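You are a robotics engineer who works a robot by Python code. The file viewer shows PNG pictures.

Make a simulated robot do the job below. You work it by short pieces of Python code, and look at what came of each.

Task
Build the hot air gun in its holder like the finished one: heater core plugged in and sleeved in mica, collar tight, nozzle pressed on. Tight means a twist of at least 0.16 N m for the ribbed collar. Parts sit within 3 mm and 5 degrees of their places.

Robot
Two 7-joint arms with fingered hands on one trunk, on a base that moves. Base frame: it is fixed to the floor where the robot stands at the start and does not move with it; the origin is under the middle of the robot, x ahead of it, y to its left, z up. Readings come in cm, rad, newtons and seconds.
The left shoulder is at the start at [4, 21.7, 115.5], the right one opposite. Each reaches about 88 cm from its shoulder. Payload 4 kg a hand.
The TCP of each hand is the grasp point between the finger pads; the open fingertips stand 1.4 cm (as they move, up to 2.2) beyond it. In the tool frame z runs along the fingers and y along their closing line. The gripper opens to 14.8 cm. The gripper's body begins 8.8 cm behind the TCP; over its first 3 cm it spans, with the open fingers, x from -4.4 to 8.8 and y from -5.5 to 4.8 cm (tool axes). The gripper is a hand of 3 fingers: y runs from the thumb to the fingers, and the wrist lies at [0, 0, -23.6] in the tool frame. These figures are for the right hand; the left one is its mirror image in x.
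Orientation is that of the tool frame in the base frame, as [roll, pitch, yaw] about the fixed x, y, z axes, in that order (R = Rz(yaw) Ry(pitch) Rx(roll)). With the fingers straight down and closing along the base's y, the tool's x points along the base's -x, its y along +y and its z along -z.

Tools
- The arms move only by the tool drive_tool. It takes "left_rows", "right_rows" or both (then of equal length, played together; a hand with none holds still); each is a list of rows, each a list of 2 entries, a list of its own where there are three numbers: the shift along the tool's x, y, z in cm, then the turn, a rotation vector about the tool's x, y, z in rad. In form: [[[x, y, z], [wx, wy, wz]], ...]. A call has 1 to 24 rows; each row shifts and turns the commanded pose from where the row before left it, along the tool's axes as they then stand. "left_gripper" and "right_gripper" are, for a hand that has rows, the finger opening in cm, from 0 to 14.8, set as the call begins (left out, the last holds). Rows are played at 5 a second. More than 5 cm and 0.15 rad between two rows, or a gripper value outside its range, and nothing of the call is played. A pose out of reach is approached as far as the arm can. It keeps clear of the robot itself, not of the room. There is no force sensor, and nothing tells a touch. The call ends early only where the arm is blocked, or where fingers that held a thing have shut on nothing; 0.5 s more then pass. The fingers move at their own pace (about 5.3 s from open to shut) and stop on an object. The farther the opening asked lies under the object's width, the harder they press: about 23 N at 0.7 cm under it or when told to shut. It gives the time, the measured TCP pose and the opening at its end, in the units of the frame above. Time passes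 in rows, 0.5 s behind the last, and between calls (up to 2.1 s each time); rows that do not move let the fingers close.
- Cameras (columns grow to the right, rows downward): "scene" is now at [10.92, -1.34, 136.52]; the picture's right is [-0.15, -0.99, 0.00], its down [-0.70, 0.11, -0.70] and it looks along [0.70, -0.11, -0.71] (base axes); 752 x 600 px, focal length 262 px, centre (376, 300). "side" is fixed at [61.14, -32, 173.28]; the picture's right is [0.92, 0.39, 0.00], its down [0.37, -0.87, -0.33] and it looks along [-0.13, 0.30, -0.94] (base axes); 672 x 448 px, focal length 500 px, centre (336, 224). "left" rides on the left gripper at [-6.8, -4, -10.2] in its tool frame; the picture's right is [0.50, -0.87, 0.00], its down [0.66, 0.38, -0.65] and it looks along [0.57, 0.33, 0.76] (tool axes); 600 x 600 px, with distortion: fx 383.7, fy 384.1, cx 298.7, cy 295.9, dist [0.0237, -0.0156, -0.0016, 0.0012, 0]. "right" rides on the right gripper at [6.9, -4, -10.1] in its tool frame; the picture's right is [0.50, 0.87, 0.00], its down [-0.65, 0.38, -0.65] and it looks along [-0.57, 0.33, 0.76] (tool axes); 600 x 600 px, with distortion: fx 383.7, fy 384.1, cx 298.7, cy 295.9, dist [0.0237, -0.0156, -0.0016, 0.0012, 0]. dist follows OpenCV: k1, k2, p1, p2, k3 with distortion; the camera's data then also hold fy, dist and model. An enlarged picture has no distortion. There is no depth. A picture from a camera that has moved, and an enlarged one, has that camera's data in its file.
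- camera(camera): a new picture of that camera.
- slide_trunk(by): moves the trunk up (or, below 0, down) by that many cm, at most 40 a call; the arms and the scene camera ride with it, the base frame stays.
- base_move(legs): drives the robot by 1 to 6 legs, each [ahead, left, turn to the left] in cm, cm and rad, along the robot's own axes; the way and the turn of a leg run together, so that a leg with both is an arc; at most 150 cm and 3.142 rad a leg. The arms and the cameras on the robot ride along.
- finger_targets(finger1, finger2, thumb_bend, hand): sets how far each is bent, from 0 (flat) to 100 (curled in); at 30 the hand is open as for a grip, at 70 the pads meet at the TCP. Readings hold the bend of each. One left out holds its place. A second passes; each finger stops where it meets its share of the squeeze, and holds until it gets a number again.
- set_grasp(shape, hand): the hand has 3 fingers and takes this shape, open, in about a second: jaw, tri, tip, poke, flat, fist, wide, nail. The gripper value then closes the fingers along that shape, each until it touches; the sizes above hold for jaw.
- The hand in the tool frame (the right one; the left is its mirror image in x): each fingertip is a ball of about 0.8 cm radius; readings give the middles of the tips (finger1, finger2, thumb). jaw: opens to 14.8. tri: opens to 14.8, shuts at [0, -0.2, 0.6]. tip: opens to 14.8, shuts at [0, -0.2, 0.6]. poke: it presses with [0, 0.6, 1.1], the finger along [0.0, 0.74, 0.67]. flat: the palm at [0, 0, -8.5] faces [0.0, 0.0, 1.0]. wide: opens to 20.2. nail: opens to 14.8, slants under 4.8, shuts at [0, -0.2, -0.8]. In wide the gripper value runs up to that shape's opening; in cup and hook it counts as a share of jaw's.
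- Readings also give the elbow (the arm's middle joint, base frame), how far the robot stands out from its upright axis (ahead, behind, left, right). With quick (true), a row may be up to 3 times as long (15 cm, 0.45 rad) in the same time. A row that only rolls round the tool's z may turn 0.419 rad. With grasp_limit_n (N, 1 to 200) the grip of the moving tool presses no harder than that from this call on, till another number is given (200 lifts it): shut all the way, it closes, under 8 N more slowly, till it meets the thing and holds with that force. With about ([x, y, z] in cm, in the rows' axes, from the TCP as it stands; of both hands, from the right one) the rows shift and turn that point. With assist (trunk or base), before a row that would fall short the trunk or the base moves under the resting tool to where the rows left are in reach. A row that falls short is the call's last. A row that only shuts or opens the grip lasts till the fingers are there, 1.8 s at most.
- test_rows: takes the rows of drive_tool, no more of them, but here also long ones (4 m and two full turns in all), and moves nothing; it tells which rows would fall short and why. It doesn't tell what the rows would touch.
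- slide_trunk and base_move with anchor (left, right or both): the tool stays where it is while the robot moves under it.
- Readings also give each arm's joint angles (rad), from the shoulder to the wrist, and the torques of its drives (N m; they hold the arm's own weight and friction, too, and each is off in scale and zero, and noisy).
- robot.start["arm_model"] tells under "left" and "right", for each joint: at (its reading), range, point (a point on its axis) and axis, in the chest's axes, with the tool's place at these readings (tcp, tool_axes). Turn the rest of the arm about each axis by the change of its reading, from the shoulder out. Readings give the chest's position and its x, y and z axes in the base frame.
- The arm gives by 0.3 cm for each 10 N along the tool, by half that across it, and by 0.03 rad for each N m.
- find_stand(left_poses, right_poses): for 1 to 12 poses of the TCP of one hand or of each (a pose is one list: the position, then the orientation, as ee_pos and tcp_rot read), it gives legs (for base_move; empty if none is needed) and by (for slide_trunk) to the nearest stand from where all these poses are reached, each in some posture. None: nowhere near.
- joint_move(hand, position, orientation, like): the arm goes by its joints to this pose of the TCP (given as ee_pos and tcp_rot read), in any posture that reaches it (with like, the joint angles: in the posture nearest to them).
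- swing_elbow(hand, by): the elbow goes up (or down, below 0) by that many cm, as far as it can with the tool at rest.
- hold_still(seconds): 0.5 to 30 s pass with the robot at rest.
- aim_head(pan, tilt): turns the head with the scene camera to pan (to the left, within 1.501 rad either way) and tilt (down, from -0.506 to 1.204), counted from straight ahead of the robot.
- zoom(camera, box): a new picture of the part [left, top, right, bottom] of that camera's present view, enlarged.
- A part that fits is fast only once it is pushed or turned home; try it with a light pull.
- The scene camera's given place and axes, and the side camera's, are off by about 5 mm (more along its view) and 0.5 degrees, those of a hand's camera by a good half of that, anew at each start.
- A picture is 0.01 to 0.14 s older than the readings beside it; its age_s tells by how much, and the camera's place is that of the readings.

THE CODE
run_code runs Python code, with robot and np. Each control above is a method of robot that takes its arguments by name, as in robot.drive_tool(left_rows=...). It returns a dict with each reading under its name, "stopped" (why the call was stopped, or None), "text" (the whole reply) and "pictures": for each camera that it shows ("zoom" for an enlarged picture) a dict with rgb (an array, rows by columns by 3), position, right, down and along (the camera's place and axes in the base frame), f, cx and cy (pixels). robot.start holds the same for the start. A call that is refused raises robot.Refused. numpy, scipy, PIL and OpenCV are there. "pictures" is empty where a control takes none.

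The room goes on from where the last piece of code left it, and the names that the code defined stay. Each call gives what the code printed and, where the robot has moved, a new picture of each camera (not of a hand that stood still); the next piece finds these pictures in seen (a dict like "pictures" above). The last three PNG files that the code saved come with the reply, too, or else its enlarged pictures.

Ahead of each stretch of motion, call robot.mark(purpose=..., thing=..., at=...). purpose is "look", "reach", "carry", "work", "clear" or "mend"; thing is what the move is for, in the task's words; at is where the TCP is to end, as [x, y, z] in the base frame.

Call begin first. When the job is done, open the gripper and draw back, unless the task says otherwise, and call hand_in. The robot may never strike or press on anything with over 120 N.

Request:
begin()

```text
The code runs in /workdir/runs/start0.
clock: 0.0
left_ee_pos: [55.6, 16.76, 109.19]
left_tcp_rot: [-3.142, 0.0, -3.141]
left_gripper_width: 14.82
left_shape: jaw
left_bend: [30.0, 30.0, 30.0]
left_fingertips: [[-7.13, 4.13, 0.6], [7.17, 4.05, 0.57], [-0.09, -8.27, 0.59]]
left_joint angles: [2.0, 0.478, -1.749, 1.356, -1.904, 2.063, -1.403]
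left_joint torques: [23.99, -4.75, 8.32, 0.66, 0.11, -0.13, 0.21]
left_elbow: [35.08, 35.7, 128.97]
right_ee_pos: [38.2, -24.2, 109.62]
right_tcp_rot: [3.141, -0.002, -3.141]
right_gripper_width: 14.79
right_shape: jaw
right_bend: [30.0, 30.0, 30.0]
right_fingertips: [[7.14, 4.09, 0.62], [-7.03, 4.09, 0.62], [-0.01, -8.21, 0.58]]
right_joint angles: [1.833, 0.89, -1.262, 2.089, -2.122, 2.477, 1.902]
right_joint torques: [12.31, -1.88, 6.3, -1.63, 0.11, 0.04, 0.14]
right_elbow: [28.01, -48.22, 123.01]
trunk travel left (down, up): [-32.6, 18.0]
robot x, y, heading: [0.09, -0.35, -0.002]
stands out: [65.0, 27.6, 43.2, 55.4]
chest position: [0.46, -0.04, 115.35]
chest axes: [[1.0, 0.0, -0.0046], [0.0, 1.0, 0.0006], [0.0046, -0.0006, 1.0]]
head pan, tilt: [-0.152, 0.784]
at 0 s; pictures: scene, right, left, side
```

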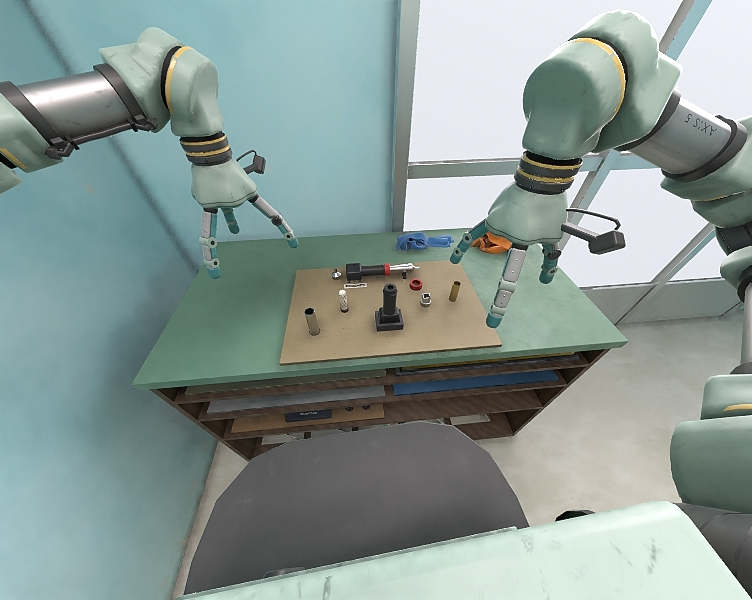

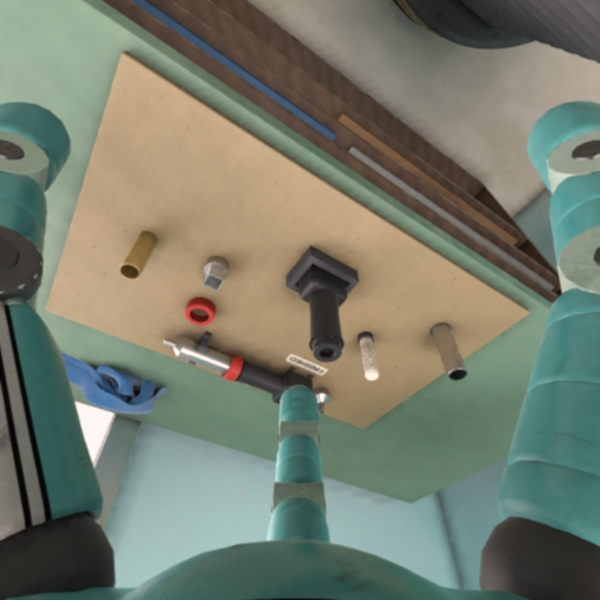

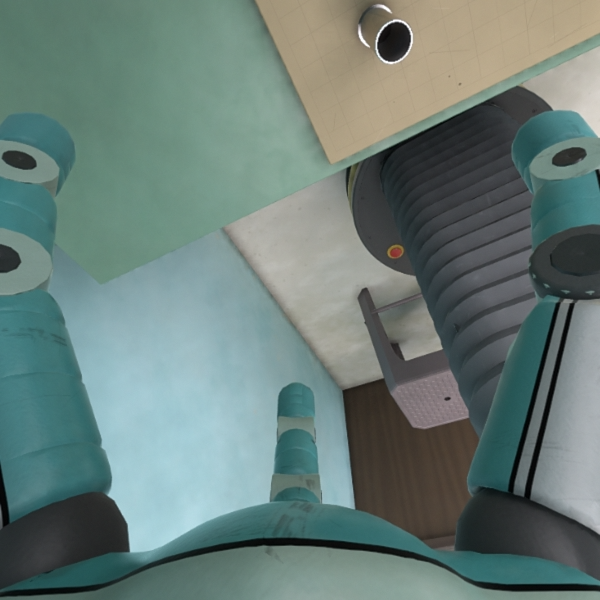

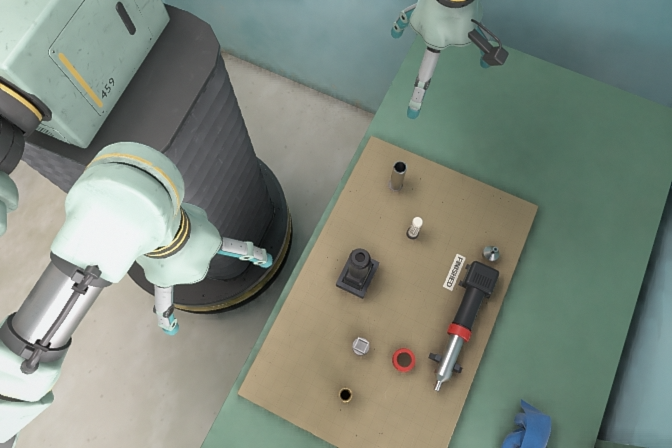

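```python
from PIL import Image
import json
print(robot.start.keys())
def sv(p,name):
    Image.fromarray(p['rgb']).save(name)
Z={}
for n,c,b in [('a','scene',[290,250,480,350]),('b','side',[320,140,530,420]),('c','right',[100,210,480,430])]:
    r=robot.zoom(camera=c,box=b); p=r['pictures']['zoom']; Z[n]=p; sv(p,n+'.png'); print({k:v for k,v in p.items() if k!='rgb'},p['rgb'].shape)
print(robot.start['arm_model'])
```

```text
dict_keys(['stopped', 'text', 'clock', 'left_ee_pos', 'left_tcp_rot', 'left_gripper_width', 'left_shape', 'left_bend', 'left_fingertips', 'left_joint angles', 'left_joint torques', 'left_elbow', 'right_ee_pos', 'right_tcp_rot', 'right_gripper_width', 'right_shape', 'right_bend', 'right_fingertips', 'right_joint angles', 'right_joint torques', 'right_elbow', 'trunk travel left (down, up)', 'robot x, y, heading', 'stands out', 'chest position', 'chest axes', 'head pan, tilt', 'pictures', 'arm_model'])
{'position': array([ 10.92,  -1.34, 136.52]), 'right': array([-1.505e-01, -9.886e-01,  1.000e-04]), 'down': array([-0.7011,  0.1066, -0.705 ]), 'along': array([ 0.697 , -0.1062, -0.7092]), 'f': 1036.1, 'cx': 340.4, 'cy': 300.0, 'age_s': 0.014} (600, 752, 3)
{'position': array([ 61.14, -32.  , 173.28]), 'right': array([0.9223, 0.3865, 0.    ]), 'down': array([ 0.3652, -0.8715, -0.3275]), 'along': array([-0.1266,  0.302 , -0.9449]), 'f': 800.6, 'cx': 193.6, 'cy': 134.4, 'age_s': 0.066} (448, 672, 3)
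{'position': array([ 31.42, -28.4 , 119.73]), 'right': array([-0.4998,  0.8662,  0.0022]), 'down': array([0.6559, 0.3768, 0.6541]), 'along': array([ 0.5657,  0.3284, -0.7564]), 'f': 608.6, 'cx': 314.0, 'cy': 261.6, 'age_s': 0.037} (600, 600, 3)
{'left': {'at': [1.9998, 0.47822, -1.74795, 1.35612, -1.90433, 2.06228, -1.40272], 'range': [[-1.15192, 2.96706], [-0.40143, 2.56563], [-2.56563, 2.56563], [0.03491, 2.51327], [-2.86234, 2.86234], [-2.86234, 2.86234], [-3.00197, 3.00197]], 'point': [[3.47, 14.71, 0.09], [3.47, 21.72, 0.09], [12.3, 26.77, 4.17], [34.36, 35.91, 13.79], [42.15, 31.1, 15.84], [54.35, 16.83, 17.91], [54.39, 16.83, 12.41]], 'axis': [[0.0, -1.0, 0.0006], [-0.4201, 0.0005, 0.9075], [-0.8057, -0.4604, -0.3727], [0.3399, 0.156, -0.9274], [-0.6456, 0.7557, -0.1095], [0.1402, 0.8542, 0.5007], [-0.0082, 0.0007, 1.0]], 'slides': [False, False, False, False, False, False, False], 'tcp': [54.54, 16.81, -5.66], 'tool_axes': [[-1.0, -0.0007, -0.0082], [-0.0007, 1.0, -0.0007], [0.0082, -0.0007, -1.0]]}, 'right': {'at': [1.8326, 0.89029, -1.26117, 2.09003, -2.12197, 2.47697, 1.90311], 'range': [[-1.15192, 2.96706], [-0.40143, 2.56563], [-2.56563, 2.56563], [0.03491, 2.51327], [-2.86234, 2.86234], [-2.86234, 2.86234], [-3.00197, 3.00197]], 'point': [[3.47, -14.58, 0.11], [3.47, -21.59, 0.11], [10.13, -30.11, 1.93], [27.55, -48.17, 7.65], [32.3, -41.25, 11.84], [37.0, -24.13, 18.3], [37.05, -24.14, 12.8]], 'axis': [[0.0, -1.0, 0.0006], [0.2633, -0.0005, -0.9647], [0.607, -0.7771, 0.1661], [-0.4792, -0.1912, 0.8566], [0.2492, 0.9062, 0.3417], [-0.2788, 0.8182, -0.5028], [0.008, -0.0004, -1.0]], 'slides': [False, False, False, False, False, False, False], 'tcp': [37.19, -24.14, -5.27], 'tool_axes': [[-1.0, -0.0004, -0.008], [-0.0004, 1.0, -0.0004], [0.008, -0.0004, -1.0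]]}}
at 0 s; pictures: a.png, b.png, c.png
```

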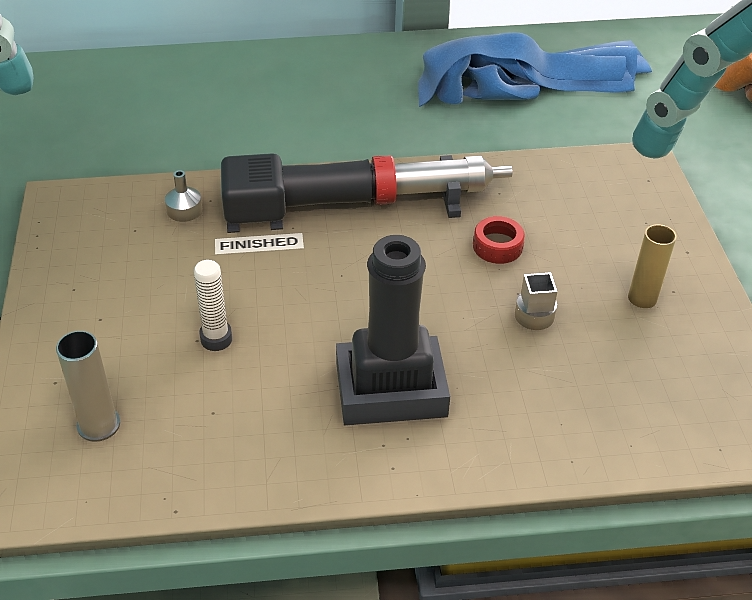

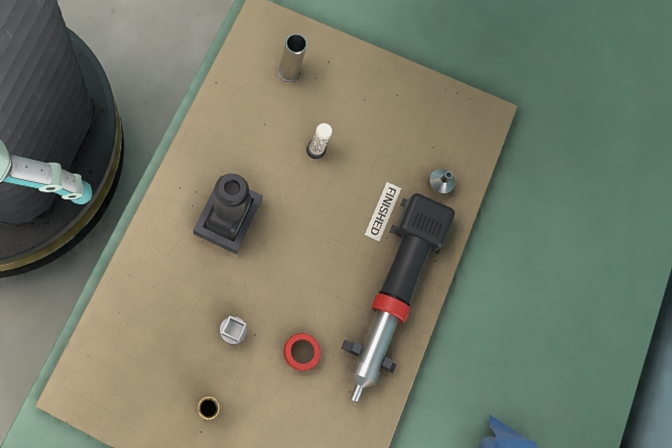

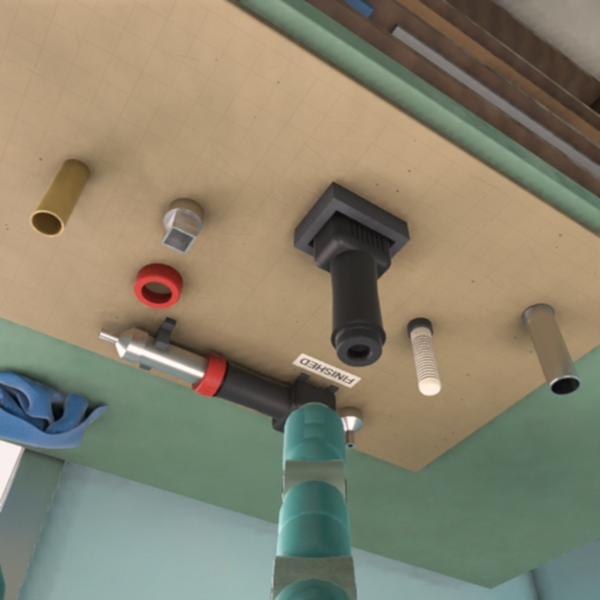

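```python
def zm(c,cx,cy,w,name=None):
    asp={'scene':600/752,'side':448/672,'left':1,'right':1}[c]
    b=[cx-w/2,cy-w*asp/2,cx+w/2,cy+w*asp/2]
    r=robot.zoom(camera=c,box=[int(round(x)) for x in b]); p=r['pictures']['zoom']
    if name: Z[name]=p; sv(p,name+'.png')
    return p
p=zm('scene',389,307,70,'s_handle');print(p['f'],p['cx'],p['cy'])
p=zm('scene',328,312,70,'s_left');print(p['f'],p['cx'],p['cy'])
p=zm('scene',432,287,70,'s_right');print(p['f'],p['cx'],p['cy'])
```

```text
2804.8 236.7 225.0
2804.8 890.3 171.4
2804.8 -224.0 439.3
at 0 s; pictures: s_handle.png, s_left.png, s_right.png
```

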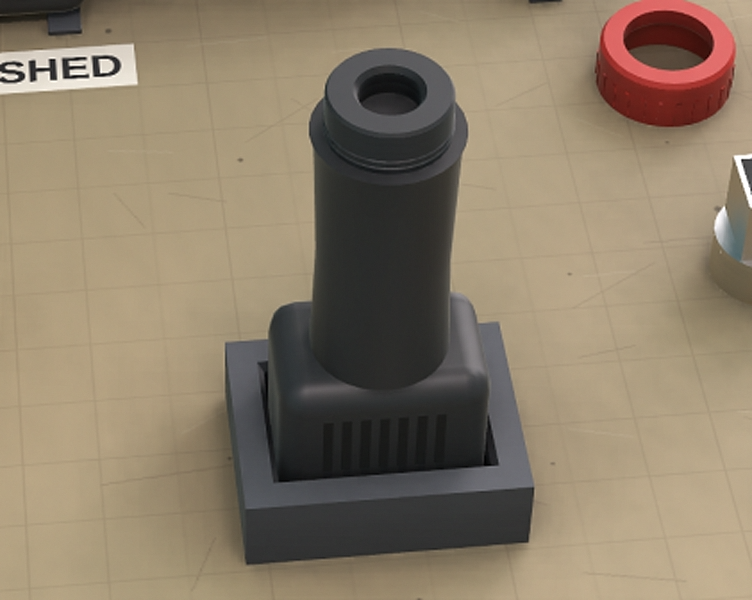

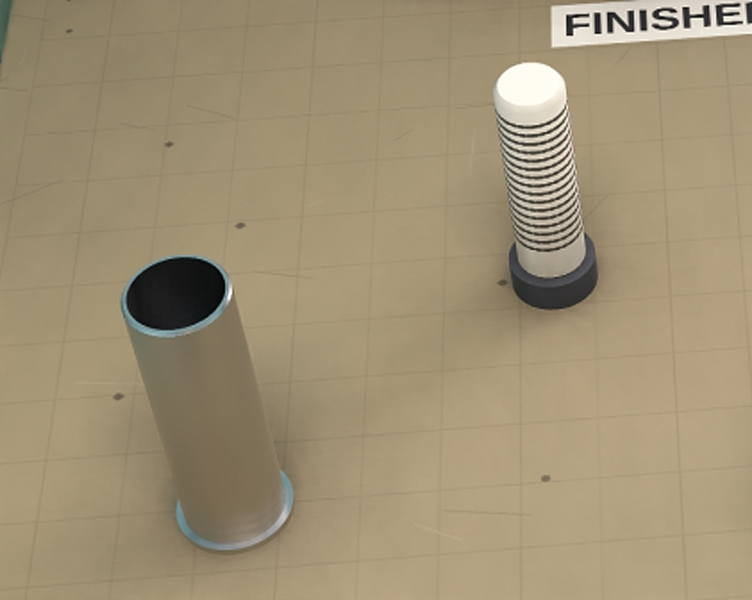

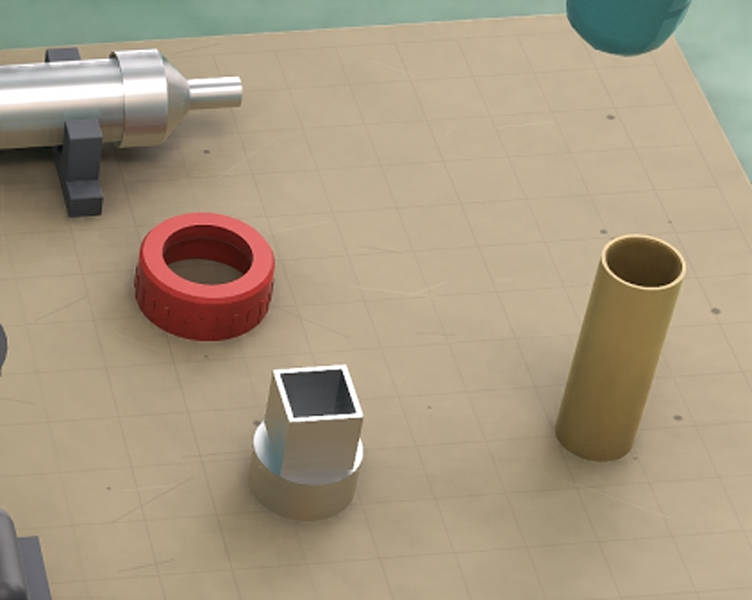

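```python
p=zm('scene',375,272,100,'s_fin');print(p['f'],p['cx'],p['cy'])
p=zm('side',385,255,130,'d_handle');print(p['f'],p['cx'],p['cy'])
p=zm('side',425,360,130,'d_fin');print(p['f'],p['cx'],p['cy'])
```

```text
1963.3 383.5 510.0
2586.4 82.7 63.8
2586.4 -124.1 -479.0
at 0 s; pictures: s_fin.png, d_handle.png, d_fin.png
```

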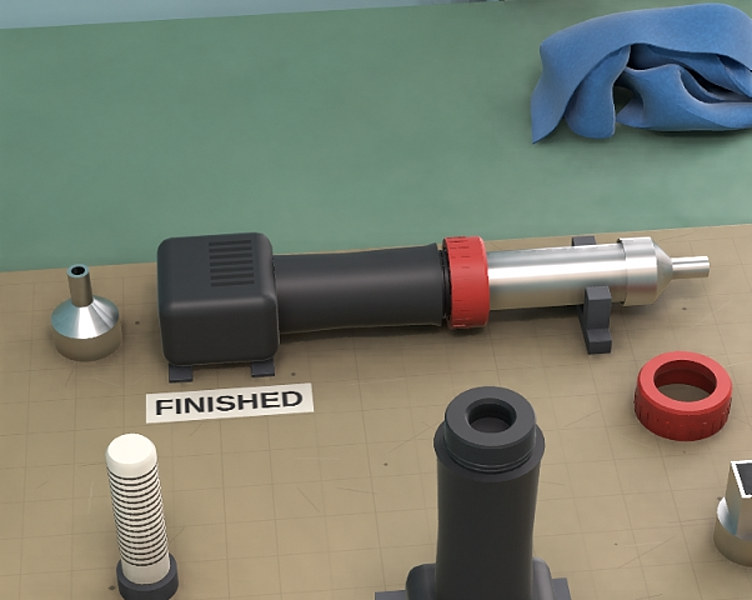

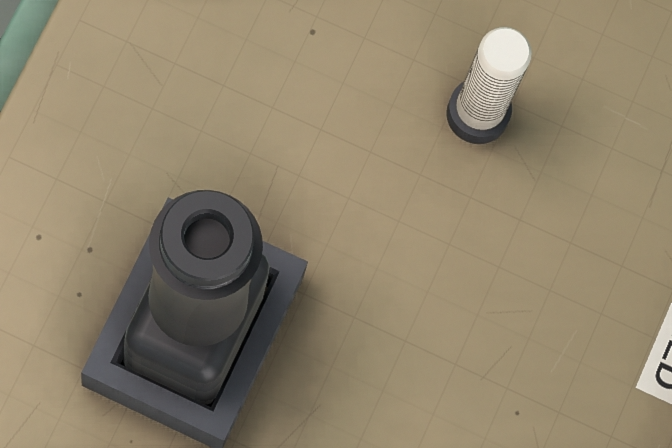

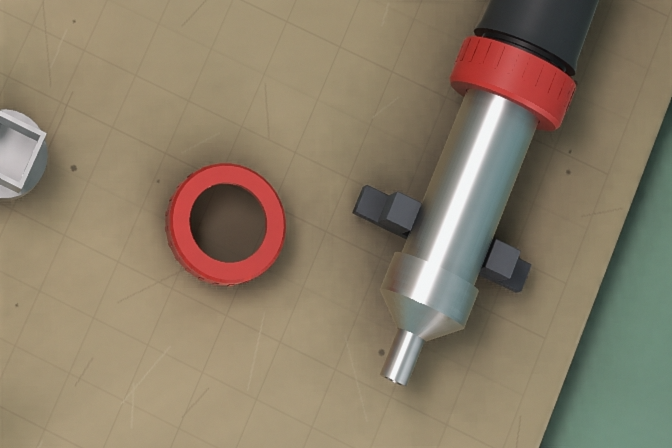

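```python
p=zm('side',405,195,130,'d_left');print(p['f'],p['cx'],p['cy'])
p=zm('side',365,370,130,'d_right');print(p['f'],p['cx'],p['cy'])
p=zm('side',490,240,130,'d_noz');print(p['f'],p['cx'],p['cy'])
```

```text
2586.4 -20.7 373.9
2586.4 186.1 -530.7
2586.4 -460.1 141.3
at 0 s; pictures: d_left.png, d_right.png, d_noz.png
```

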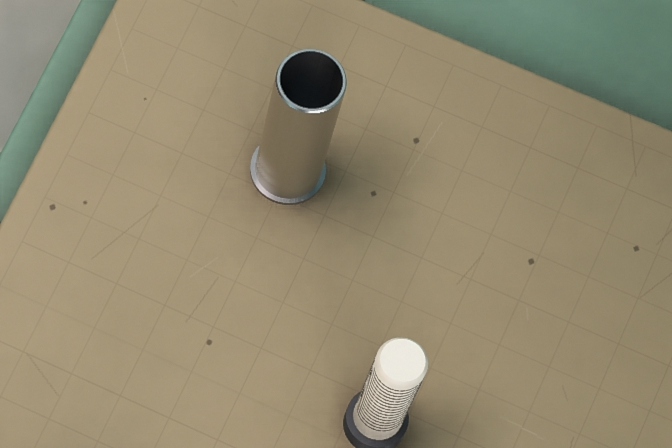

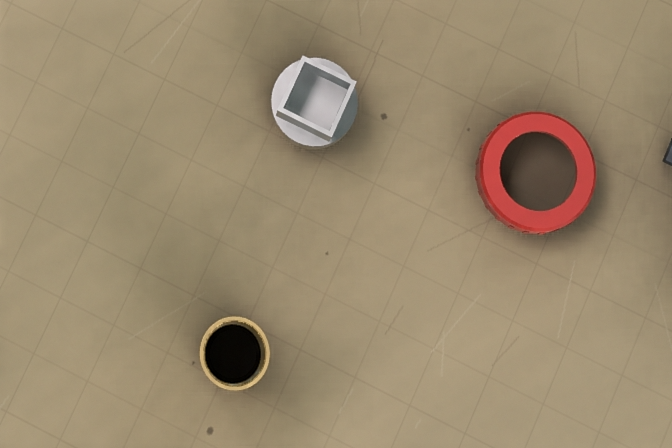

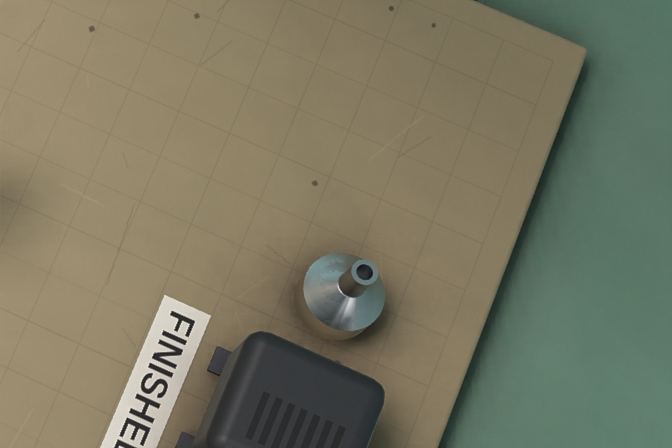

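```python
p=zm('right',325,310,140,'r_handle');print(p['f'],p['cx'],p['cy'])
p=zm('right',410,350,140,'r_left');print(p['f'],p['cx'],p['cy'])
p=zm('right',175,285,140,'r_right');print(p['f'],p['cx'],p['cy'])
```

```text
1646.9 187.4 239.2
1647.8 -175.5 68.2
1648.8 830.0 346.3
at 0 s; pictures: r_handle.png, r_left.png, r_right.png
```

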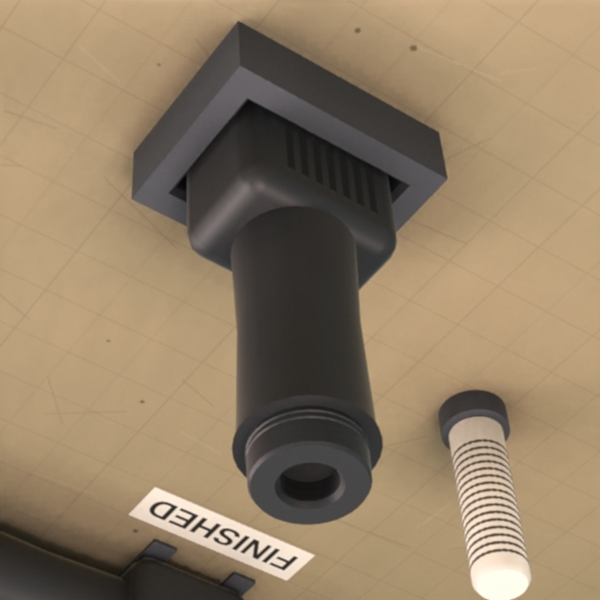

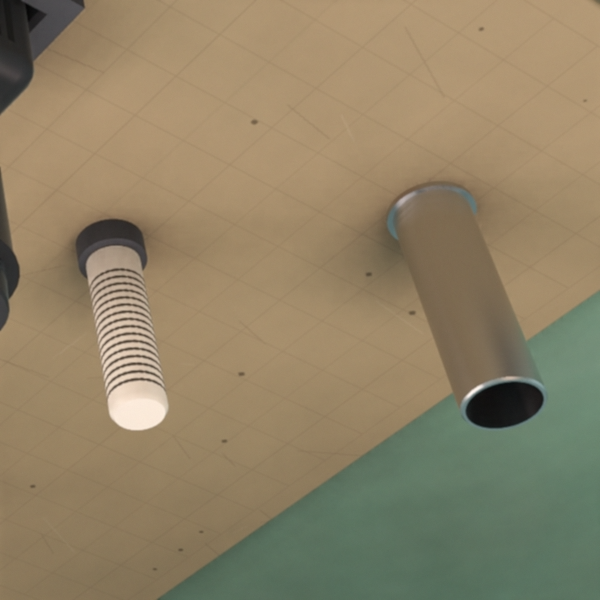

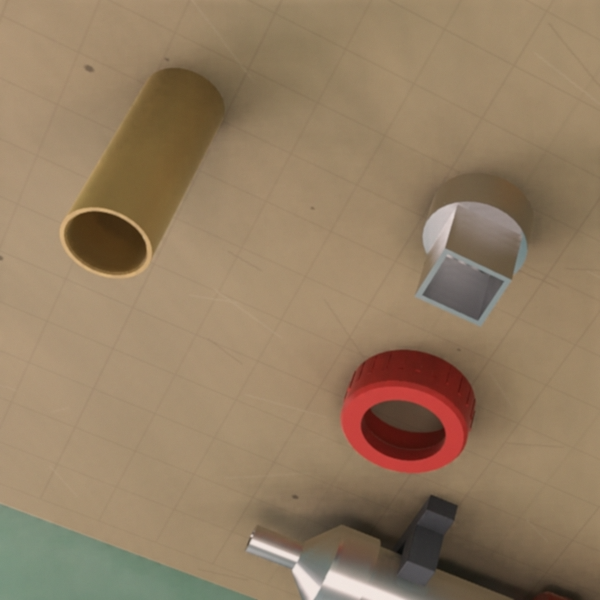

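```python
p=zm('left',390,90,180,'l_bar');print({k:v for k,v in p.items() if k!='rgb'})
for c in robot.start['pictures']:
    print(c,{k:v for k,v in robot.start['pictures'][c].items() if k!='rgb'})
```

```text
{'position': array([ 62.43,  12.78, 119.28]), 'right': array([-4.990e-01, -8.666e-01, -6.000e-04]), 'down': array([-0.6562,  0.3774,  0.6534]), 'along': array([-0.5661,  0.3264, -0.757 ]), 'f': 1288.5, 'cx': -3.7, 'cy': 982.8, 'age_s': 0.028}
scene {'position': array([ 10.92,  -1.34, 136.52]), 'right': array([-1.505e-01, -9.886e-01,  1.000e-04]), 'down': array([-0.7011,  0.1066, -0.705 ]), 'along': array([ 0.697 , -0.1062, -0.7092]), 'f': 261.8, 'cx': 376.0, 'cy': 300.0, 'age_s': 0.014}
right {'position': array([ 31.42, -28.4 , 119.73]), 'right': array([-0.4998,  0.8662,  0.0022]), 'down': array([0.6559, 0.3768, 0.6541]), 'along': array([ 0.5657,  0.3284, -0.7564]), 'f': 383.7, 'cx': 298.7, 'cy': 295.9, 'fy': 384.1, 'dist': array([ 0.0237, -0.0156, -0.0016,  0.0012,  0.    ]), 'model': 'radial', 'age_s': 0.037}
left {'position': array([ 62.43,  12.78, 119.28]), 'right': array([-4.990e-01, -8.666e-01, -6.000e-04]), 'down': array([-0.6562,  0.3774,  0.6534]), 'along': array([-0.5661,  0.3264, -0.757 ]), 'f': 383.7, 'cx': 298.7, 'cy': 295.9, 'fy': 384.1, 'dist': array([ 0.0237, -0.0156, -0.0016,  0.0012,  0.    ]), 'model': 'radial', 'age_s': 0.028}
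side {'position': array([ 61.14, -32.  , 173.28]), 'right': array([0.9223, 0.3865, 0.    ]), 'down': array([ 0.3652, -0.8715, -0.3275]), 'along': array([-0.1266,  0.302 , -0.9449]), 'f': 500.4, 'cx': 336.0, 'cy': 224.0, 'age_s': 0.066}
at 0 s; pictures: l_bar.png
```

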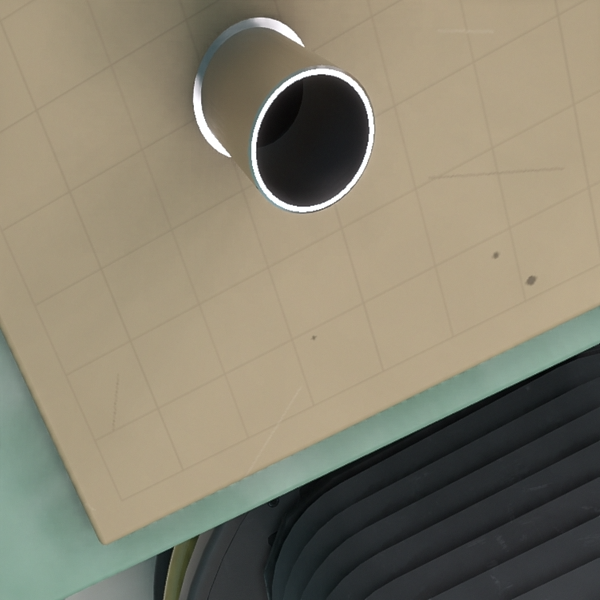

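```python
import cv2
from scipy.spatial.transform import Rotation as Rot
from scipy.optimize import least_squares
np.set_printoptions(precision=3,suppress=True,linewidth=160)
def camR(p): return np.stack([p['right'],p['down'],p['along']],1)
def ray(p,u,v):
    d=camR(p)@np.array([(u-p['cx'])/p['f'],(v-p['cy'])/p['f'],1]); return np.array(p['position'],float),d/np.linalg.norm(d)
def tri(rs):
    A=np.zeros((3,3));b=np.zeros(3)
    for o,d in rs:
        M=np.eye(3)-np.outer(d,d);A+=M;b+=M@o
    x=np.linalg.solve(A,b)
    return x,np.array([np.linalg.norm(np.cross(x-o,d)) for o,d in rs])
OBS={'sock':[('s_handle',390,92),('d_handle',207,234),('r_handle',310,482)],
'core':[('s_left',530,84),('d_handle',504,50),('r_left',138,413)],
'barrel':[('s_left',176,294),('d_left',312,79),('r_left',503,403),('l_bar',313,139)],
'mica':[('s_right',643,262),('d_right',234,353),('r_right',106,242)],
'collar':[('s_right',207,253),('d_right',538,171),('r_right',404,430)],
'noz':[('s_fin',78,271),('d_noz',364,272)],
'dot1':[('s_left',545,478),('d_left',209,342),('r_left',254,121)],
'dot2':[('s_right',678,418),('d_right',210,430),('r_right',89,68)],
}
for k,o in OBS.items():
    print(k,*tri([ray(Z[n],u,v) for n,u,v in o]))
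```

```text
sock [ 56.039 -11.038  94.26 ] [0.626 0.642 0.367]
core [62.731  0.61  88.359] [0.727 0.718 0.405]
barrel [56.081  9.149 89.14 ] [0.858 0.766 0.349 0.33 ]
mica [ 62.023 -31.548  87.442] [0.598 0.593 0.4  ]
collar [ 69.341 -22.163  82.655] [0.695 0.641 0.465]
noz [77.91   2.177 85.141] [0.736 0.736]
dot1 [55.899  1.299 81.193] [0.727 0.767 0.485]
dot2 [ 62.245 -34.065  81.081] [0.646 0.647 0.446]
at 0 s; pictures: none, as the robot has not moved
```

```python
def proj(p,X):
    X=np.atleast_2d(X); q=(X-p['position'])@camR(p)
    return np.stack([p['cx']+p['f']*q[:,0]/q[:,2],p['cy']+p['f']*q[:,1]/q[:,2]],1)
def onz(p,u,v,z):
    o,d=ray(p,u,v); return o+d*(z-o[2])/d[2]
from scipy import ndimage as ndi
def dots(p):
    g=p['rgb'].astype(float).mean(2)
    bg=cv2.medianBlur(p['rgb'],31).astype(float)
    bgg=bg.mean(2)
    d=(bgg-cv2.GaussianBlur(g,(0,0),0.8))/bgg.clip(1)
    mat=(bg[...,0]>bg[...,2]+25)&(bg[...,0]>bg[...,1])&(bg[...,0]<bg[...,1]+45)&(bgg>95)
    l,n=ndi.label(d>0.17); out=[]
    for i,s in enumerate(ndi.find_objects(l)):
        m=l[s]==i+1; a=m.sum(); h,w=m.shape
        if a<5 or a>200 or max(h,w)>2.2*min(h,w) or a<0.55*h*w: continue
        y0,y1,x0,x1=s[0].start-5,s[0].stop+5,s[1].start-5,s[1].stop+5
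        if y0<0 or x0<0 or y1>g.shape[0] or x1>g.shape[1]: continue
        if not mat[y0:y1,x0:x1].all(): continue
        ring=d[y0:y1,x0:x1].copy(); ring[2:-2,2:-2]=0
        if np.abs(ring).max()>0.11: continue
        ww=(d[y0:y1,x0:x1]-0.09).clip(0); yy,xx=np.mgrid[y0:y1,x0:x1]
        out.append(((ww*xx).sum()/ww.sum()+0.5,(ww*yy).sum()/ww.sum()+0.5,a))
    return out
D={}
tiles={'scene':[(x,y,80) for x in (315,370,425,475) for y in (290,338)],
'side':[(x,y,140) for x,y in [(400,175),(490,225),(360,240),(440,260),(320,310),(420,320),(290,380),(400,395),(330,400)]],
'right':[(x,y,150) for x,y in [(150,130),(120,250),(240,190),(230,290),(360,270),(380,370),(460,320)]],
'left':[(340,90,180),(480,90,180)]}
for c,ts in tiles.items():
    L=[]
    for x,y,w in ts:
        p=zm(c,x,y,w)
        for u,v,a in dots(p):
            n=np.array([(u-p['cx'])/p['f'],(v-p['cy'])/p['f']]); X=onz(p,u,v,81.1)
            if all(np.linalg.norm(X-l[1])>0.25 for l in L): L.append((n,X))
    D[c]=L; print(c,len(L))
import PIL.ImageDraw as ID
im=Image.new('RGB',(900,700),'white');dr=ID.Draw(im)
for c,col in zip(D,['red','blue','green','black']):
    for n,X in D[c]:
        u,v=(22-X[1])*13,(90-X[0])*13; dr.ellipse([u-3,v-3,u+3,v+3],fill=col)
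im.save('dots.png')
p=zm('scene',505,280,130,'s_rh');p=zm('side',215,285,170,'d_rh')
```

```text
scene 23
side 25
right 23
left 3
at 0 s; pictures: dots.png, s_rh.png, d_rh.png
```

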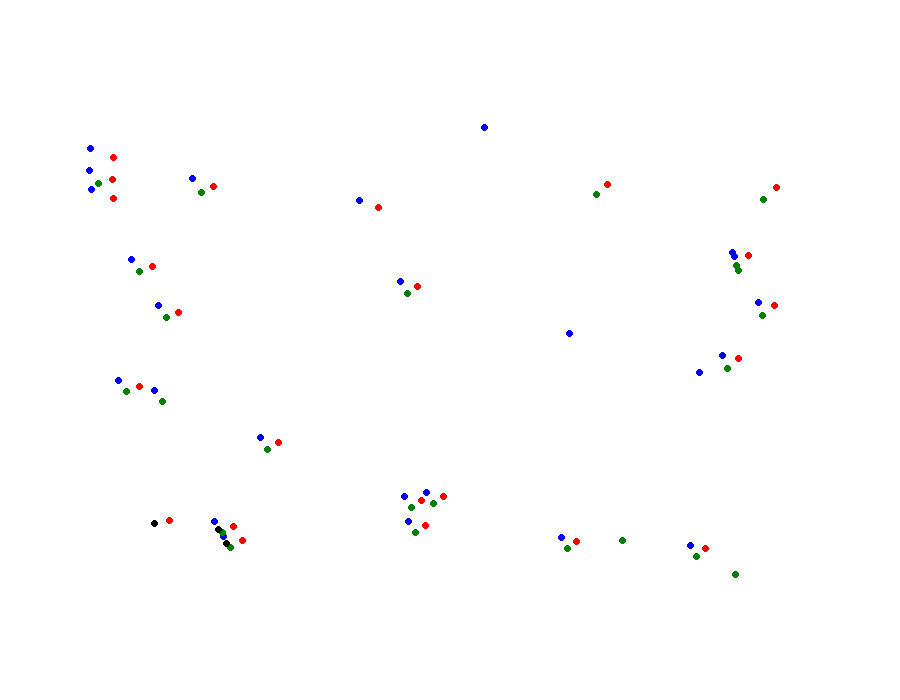

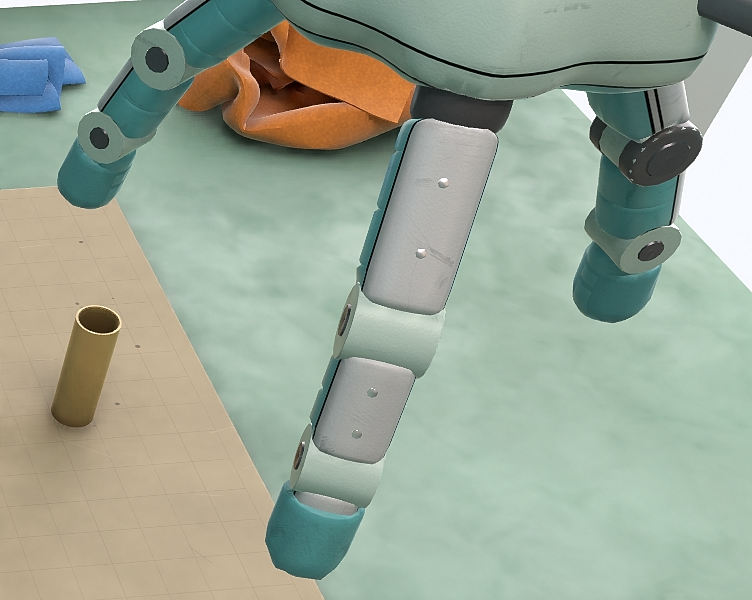

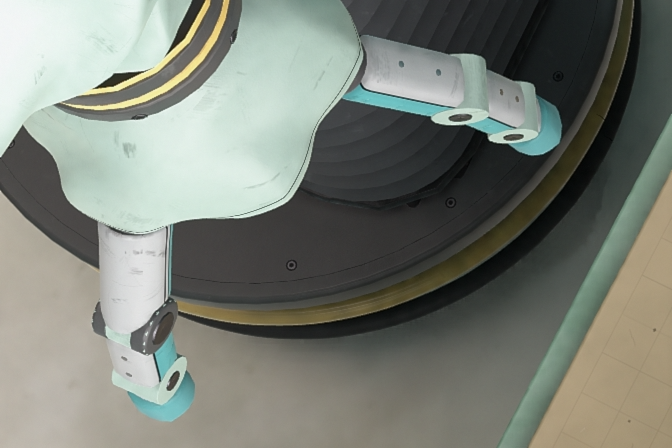

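```python
S0=robot.start
def Rof(rpy): return Rot.from_euler('xyz',rpy).as_matrix()
def tips(s,h): return np.array(s[h+'_ee_pos'])+np.array(s[h+'_fingertips'])@Rof(s[h+'_tcp_rot']).T
P0=S0['pictures']
off={'scene':np.array([0,0,0]),'side':np.array([0.35,1.35,0]),'right':np.array([-0.55,0.85,0]),'left':np.array([-0.25,1.15,0])}
G=[]
for c in ['scene','side','right','left']:
    for n,X in D[c]:
        Y=X-off[c]; ds=[np.linalg.norm(Y-g['X']) for g in G]
        if ds and min(ds)<0.55 and c not in G[int(np.argmin(ds))]['o']: G[int(np.argmin(ds))]['o'][c]=n
        else: G.append({'X':Y,'o':{c:n}})
G=[g for g in G if len(g['o'])>1]
cn={'s':'scene','d':'side','r':'right','l':'left'}
F=[]
for k in ['sock','core','barrel','mica','collar','noz']:
    F.append({'k':k,'X':tri([ray(Z[n],u,v) for n,u,v in OBS[k]])[0],'o':{cn[n[0]]:np.array([(u-Z[n]['cx'])/Z[n]['f'],(v-Z[n]['cy'])/Z[n]['f']]) for n,u,v in OBS[k]}})
cams=['scene','side','right','left']
def corr(p,e):
    R=camR(p); U,_,Vt=np.linalg.svd(R); R=U@Vt; q=dict(p); q['position']=np.array(p['position'])+R@e[:3]; R2=R@Rot.from_rotvec(e[3:]).as_matrix()
    q['right'],q['down'],q['along']=R2.T; return q
def nproj(p,X):
    q=(X-p['position'])@camR(p); return q[:2]/q[2]
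def res(x,det=False):
    E={c:x[6*i:6*i+6] for i,c in enumerate(cams)}; C={c:corr(P0[c],E[c]) for c in cams}; z=x[24]; r=[];k=25
    for g in G:
        X=np.array([x[k],x[k+1],z]);k+=2
        for c,n in g['o'].items(): r+=list((nproj(C[c],X)-n)/0.0003)
    for g in F:
        X=x[k:k+3];k+=3
        for c,n in g['o'].items(): r+=list((nproj(C[c],X)-n)/0.0008)
    for c in cams:
        s=1 if c in('scene','side') else 0.55
        r+=list(E[c][:3]/(np.array([.35,.35,.6])*s))+list(E[c][3:]/(0.006*s))
    return np.array(r)
x0=np.concatenate([np.zeros(24),[81.1]]+[g['X'][:2] for g in G]+[g['X'] for g in F])
sol=least_squares(res,x0); sol=least_squares(res,sol.x,loss='soft_l1');x=sol.x
E={c:x[6*i:6*i+6] for i,c in enumerate(cams)}
print(E,x[24]); print(np.round(res(x),1))
for i,g in enumerate(F): print(g['k'],x[25+2*len(G)+3*i:][:3])
def mark(p,pts,name,r=None):
    im=Image.fromarray(p['rgb']);dr=ID.Draw(im)
    for X in pts:
        u,v=proj(p,X)[0]; rr=3 if r is None else r*p['f']/((X-p['position'])@p['along'])
        dr.ellipse([u-rr,v-rr,u+rr,v+rr],outline='red')
    im.save(name)
mark(corr(Z['s_rh'],E['scene']),tips(S0,'right'),'a.png',.8)
mark(corr(zm('scene',252,240,130,'s_lh'),E['scene']),tips(S0,'left'),'b.png',.8)
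p=zm('side',445,65,170);Z['d_lh']=p
mark(corr(p,E['side']),tips(S0,'left'),'c.png',.8)
mark(corr(Z['s_rh'],E['scene']),tips(S0,'right'),'a.png',.8)
```

```text
{'scene': array([-0.159,  0.134, -0.587, -0.005, -0.008,  0.002]), 'side': array([-0.125,  0.29 ,  0.414, -0.001, -0.007,  0.001]), 'right': array([ 0.006,  0.007,  0.149,  0.002, -0.003, -0.003]), 'left': array([-0.006,  0.025, -0.392,  0.   ,  0.002,  0.001])} 80.72913816182022
[ 0.  -0.   0.  -0.  -0.1  0.1 -0.1 -0.1 -0.1  0.1  0.  -0.   0.   0.   0.1 -0.   0.   0.   0.  -0.  -0.1 -0.  -0.  -0.  -0.1 -0.1 -0.  -0.1  0.   0.1  0.
 -0.1  0.  -0.   0.1 -0.   0.  -0.1 -0.2 -0.  -0.  -0.  -0.1 -0.1 -0.2 -0.1  0.  -0.   0.  -0.2  0.1 -0.1  0.   0.2 -0.  -0.1 -0.2 -0.2  0.1 -0.  -0.2  0.
  0.1  0.2 -0.   0.   0.   0.   0.  -0.  -0.1 -0.  -0.   0.1 -0.  -0.  -0.1 -0.2 -0.1 -0.  -0.1 -0.1 -0.1 -0.  -0.  -0.  -0.1 -0.1 -0.1 -0.  -0.  -0.1 -0.2
 -0.  -0.1 -0.1  0.1 -0.   0.   0.  -0.  -0.1  0.  -0.  -0.  -0.1 -0.1 -0.1 -0.  -0.  -0.  -0.1 -0.1 -0.  -0.   0.   0.  -0.   0.1 -0.1  0.  -0.1  0.  -0.
  0.3 -0.  -0.1 -0.1  0.1  0.2  0.1 -0.1 -0.1 -0.1  0.1  0.   0.  -0.1  0.1  0.6 -0.   0.5  0.1  0.4  0.4  0.2  0.4  0.6  0.6  0.2  0.8  0.2 -0.7  1.   0.4
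  0.5 -0.3 -0.   0.5  0.4  0.1  0.2  0.2  0.3  0.3  0.9  0.2 -0.3 -0.2  0.4  0.1  0.   0.  -0.1 -0.5  0.4 -1.  -0.9 -1.3  0.4 -0.4  0.8  0.7 -0.2 -1.2  0.1
  0.   0.   0.5  0.5 -1.  -0.8 -0.   0.1 -1.2  0.1  0.5  0.4]
sock [ 55.81  -11.034  93.944]
core [62.484  0.676 87.981]
barrel [55.875  9.129 88.758]
mica [ 61.791 -31.563  87.155]
collar [ 69.067 -22.134  82.326]
noz [77.468  2.429 84.563]
at 0 s; pictures: b.png, c.png, a.png
```

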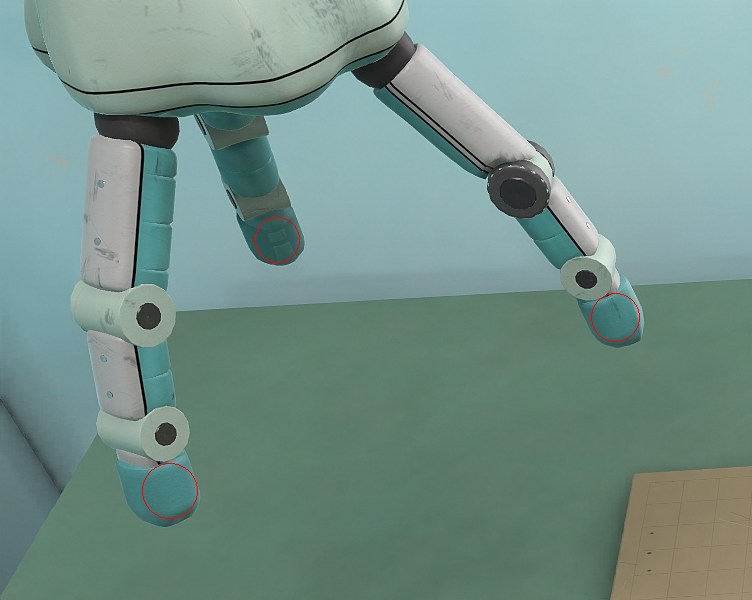

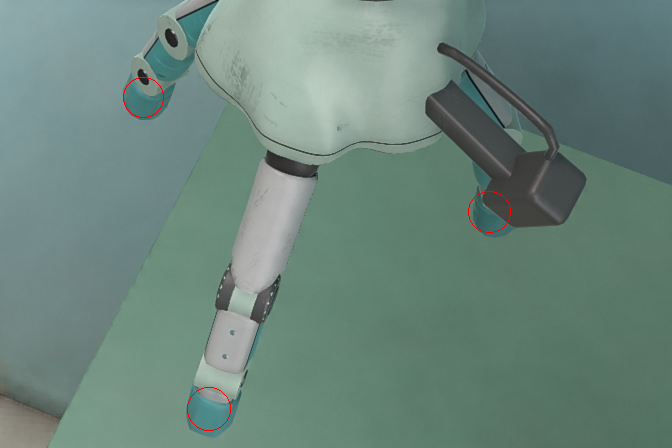

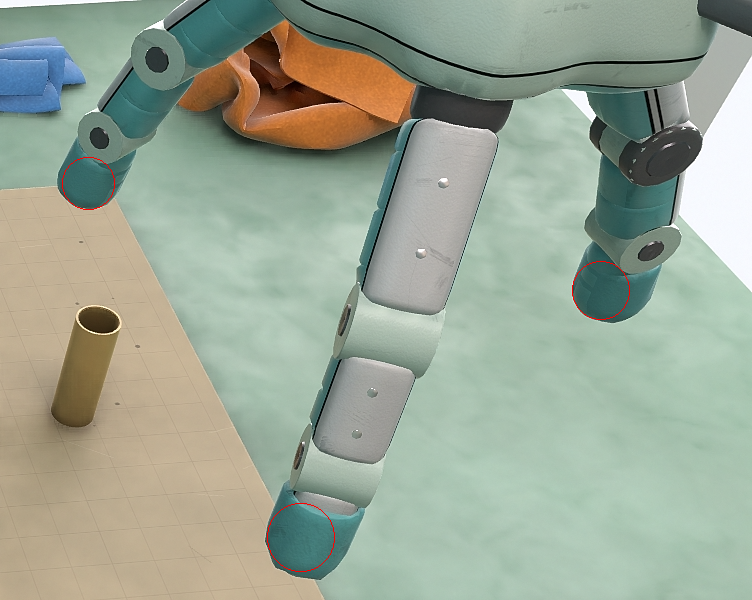

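```python
ZM=80.73
def circ(c,r,ax=(0,0,1),n=72):
    ax=np.array(ax,float);ax/=np.linalg.norm(ax);a=np.cross(ax,[1,0,0] if abs(ax[0])<.9 else [0,1,0]);a/=np.linalg.norm(a);b=np.cross(ax,a)
    t=np.linspace(0,2*np.pi,n,endpoint=False);return np.array(c)+r*(np.outer(np.cos(t),a)+np.outer(np.sin(t),b))
def look(c,X,size):
    """corrected zoom picture round X, 'size' cm wide"""
    p=robot.camera(camera=c)['pictures'][c]; p=corr(p,E[c]); X=np.array(X,float)
    u,v=proj(p,X)[0]; w=size*p['f']/((X-p['position'])@p['along']); w=max(w,16)
    asp={'scene':600/752,'side':448/672,'left':1,'right':1}[c]
    raw=zm(c,u,v,w/asp); q=corr(raw,E[c]); q['raw']=raw; q['cam']=c; return q
def over(p,cs,sc=1,gam=1):
    a=(255*(p['rgb']/255.)**gam).astype(np.uint8)
    im=Image.fromarray(a); 
    if sc!=1: im=im.resize((int(im.width*sc),int(im.height*sc)),Image.BICUBIC)
    dr=ID.Draw(im)
    for cc in cs:
        for u,v in proj(p,circ(*cc))*sc: dr.point([(u-.5,v-.5),(u+.5,v-.5),(u-.5,v+.5),(u+.5,v+.5)],fill=(0,255,0))
    return im
def sheet(ims,name,h=600):
    out=[]
    for im in ims:
        s=min(im.size); l=(im.width-s)//2; out.append(im.crop((l,0,l+s,s)).resize((h,h),Image.BICUBIC))
    W=Image.new('RGB',(h*len(out),h))
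    for i,im in enumerate(out): W.paste(im,(i*h,0))
    W.save(name)
def prof(xy,zr,z0=0): return [((xy[0],xy[1],z0+z),r) for z,r in zr]
XY={'sock':(55.81,-11.034),'core':(62.484,0.676),'barrel':(55.875,9.129),'mica':(61.791,-31.563),'collar':(69.067,-22.134),'noz':(77.468,2.429)}
PR={'sock':[(13.2,0.9),(13.2,1.45),(12.0,1.5),(11.6,1.85),(12.2,.75)],'core':[(0,1.15),(1.0,1.15),(6.9,.9),(7.25,.75)],
'barrel':[(0,1.5),(0.2,1.5),(8,1.3),(8,1.15)],'mica':[(0,1.1),(6.4,1.1),(6.4,1.0)],'collar':[(0,2.05),(1.6,1.95),(1.6,1.38)],'noz':[(0,1.5),(1.3,1.5),(2.3,.45),(3.85,.45)]}
V={}
for k,zc in [('sock',12.5),('core',3.6),('barrel',4)]:
    V[k]=[look(c,(*XY[k],ZM+zc),5 if k=='sock' else 9) for c in ['scene','side','right']]
    sheet([over(p,prof(XY[k],PR[k],ZM),gam=.6 if k=='sock' else 1) for p in V[k]],k+'.png')
```

```text
at 0 s; pictures: sock.png, core.png, barrel.png
```

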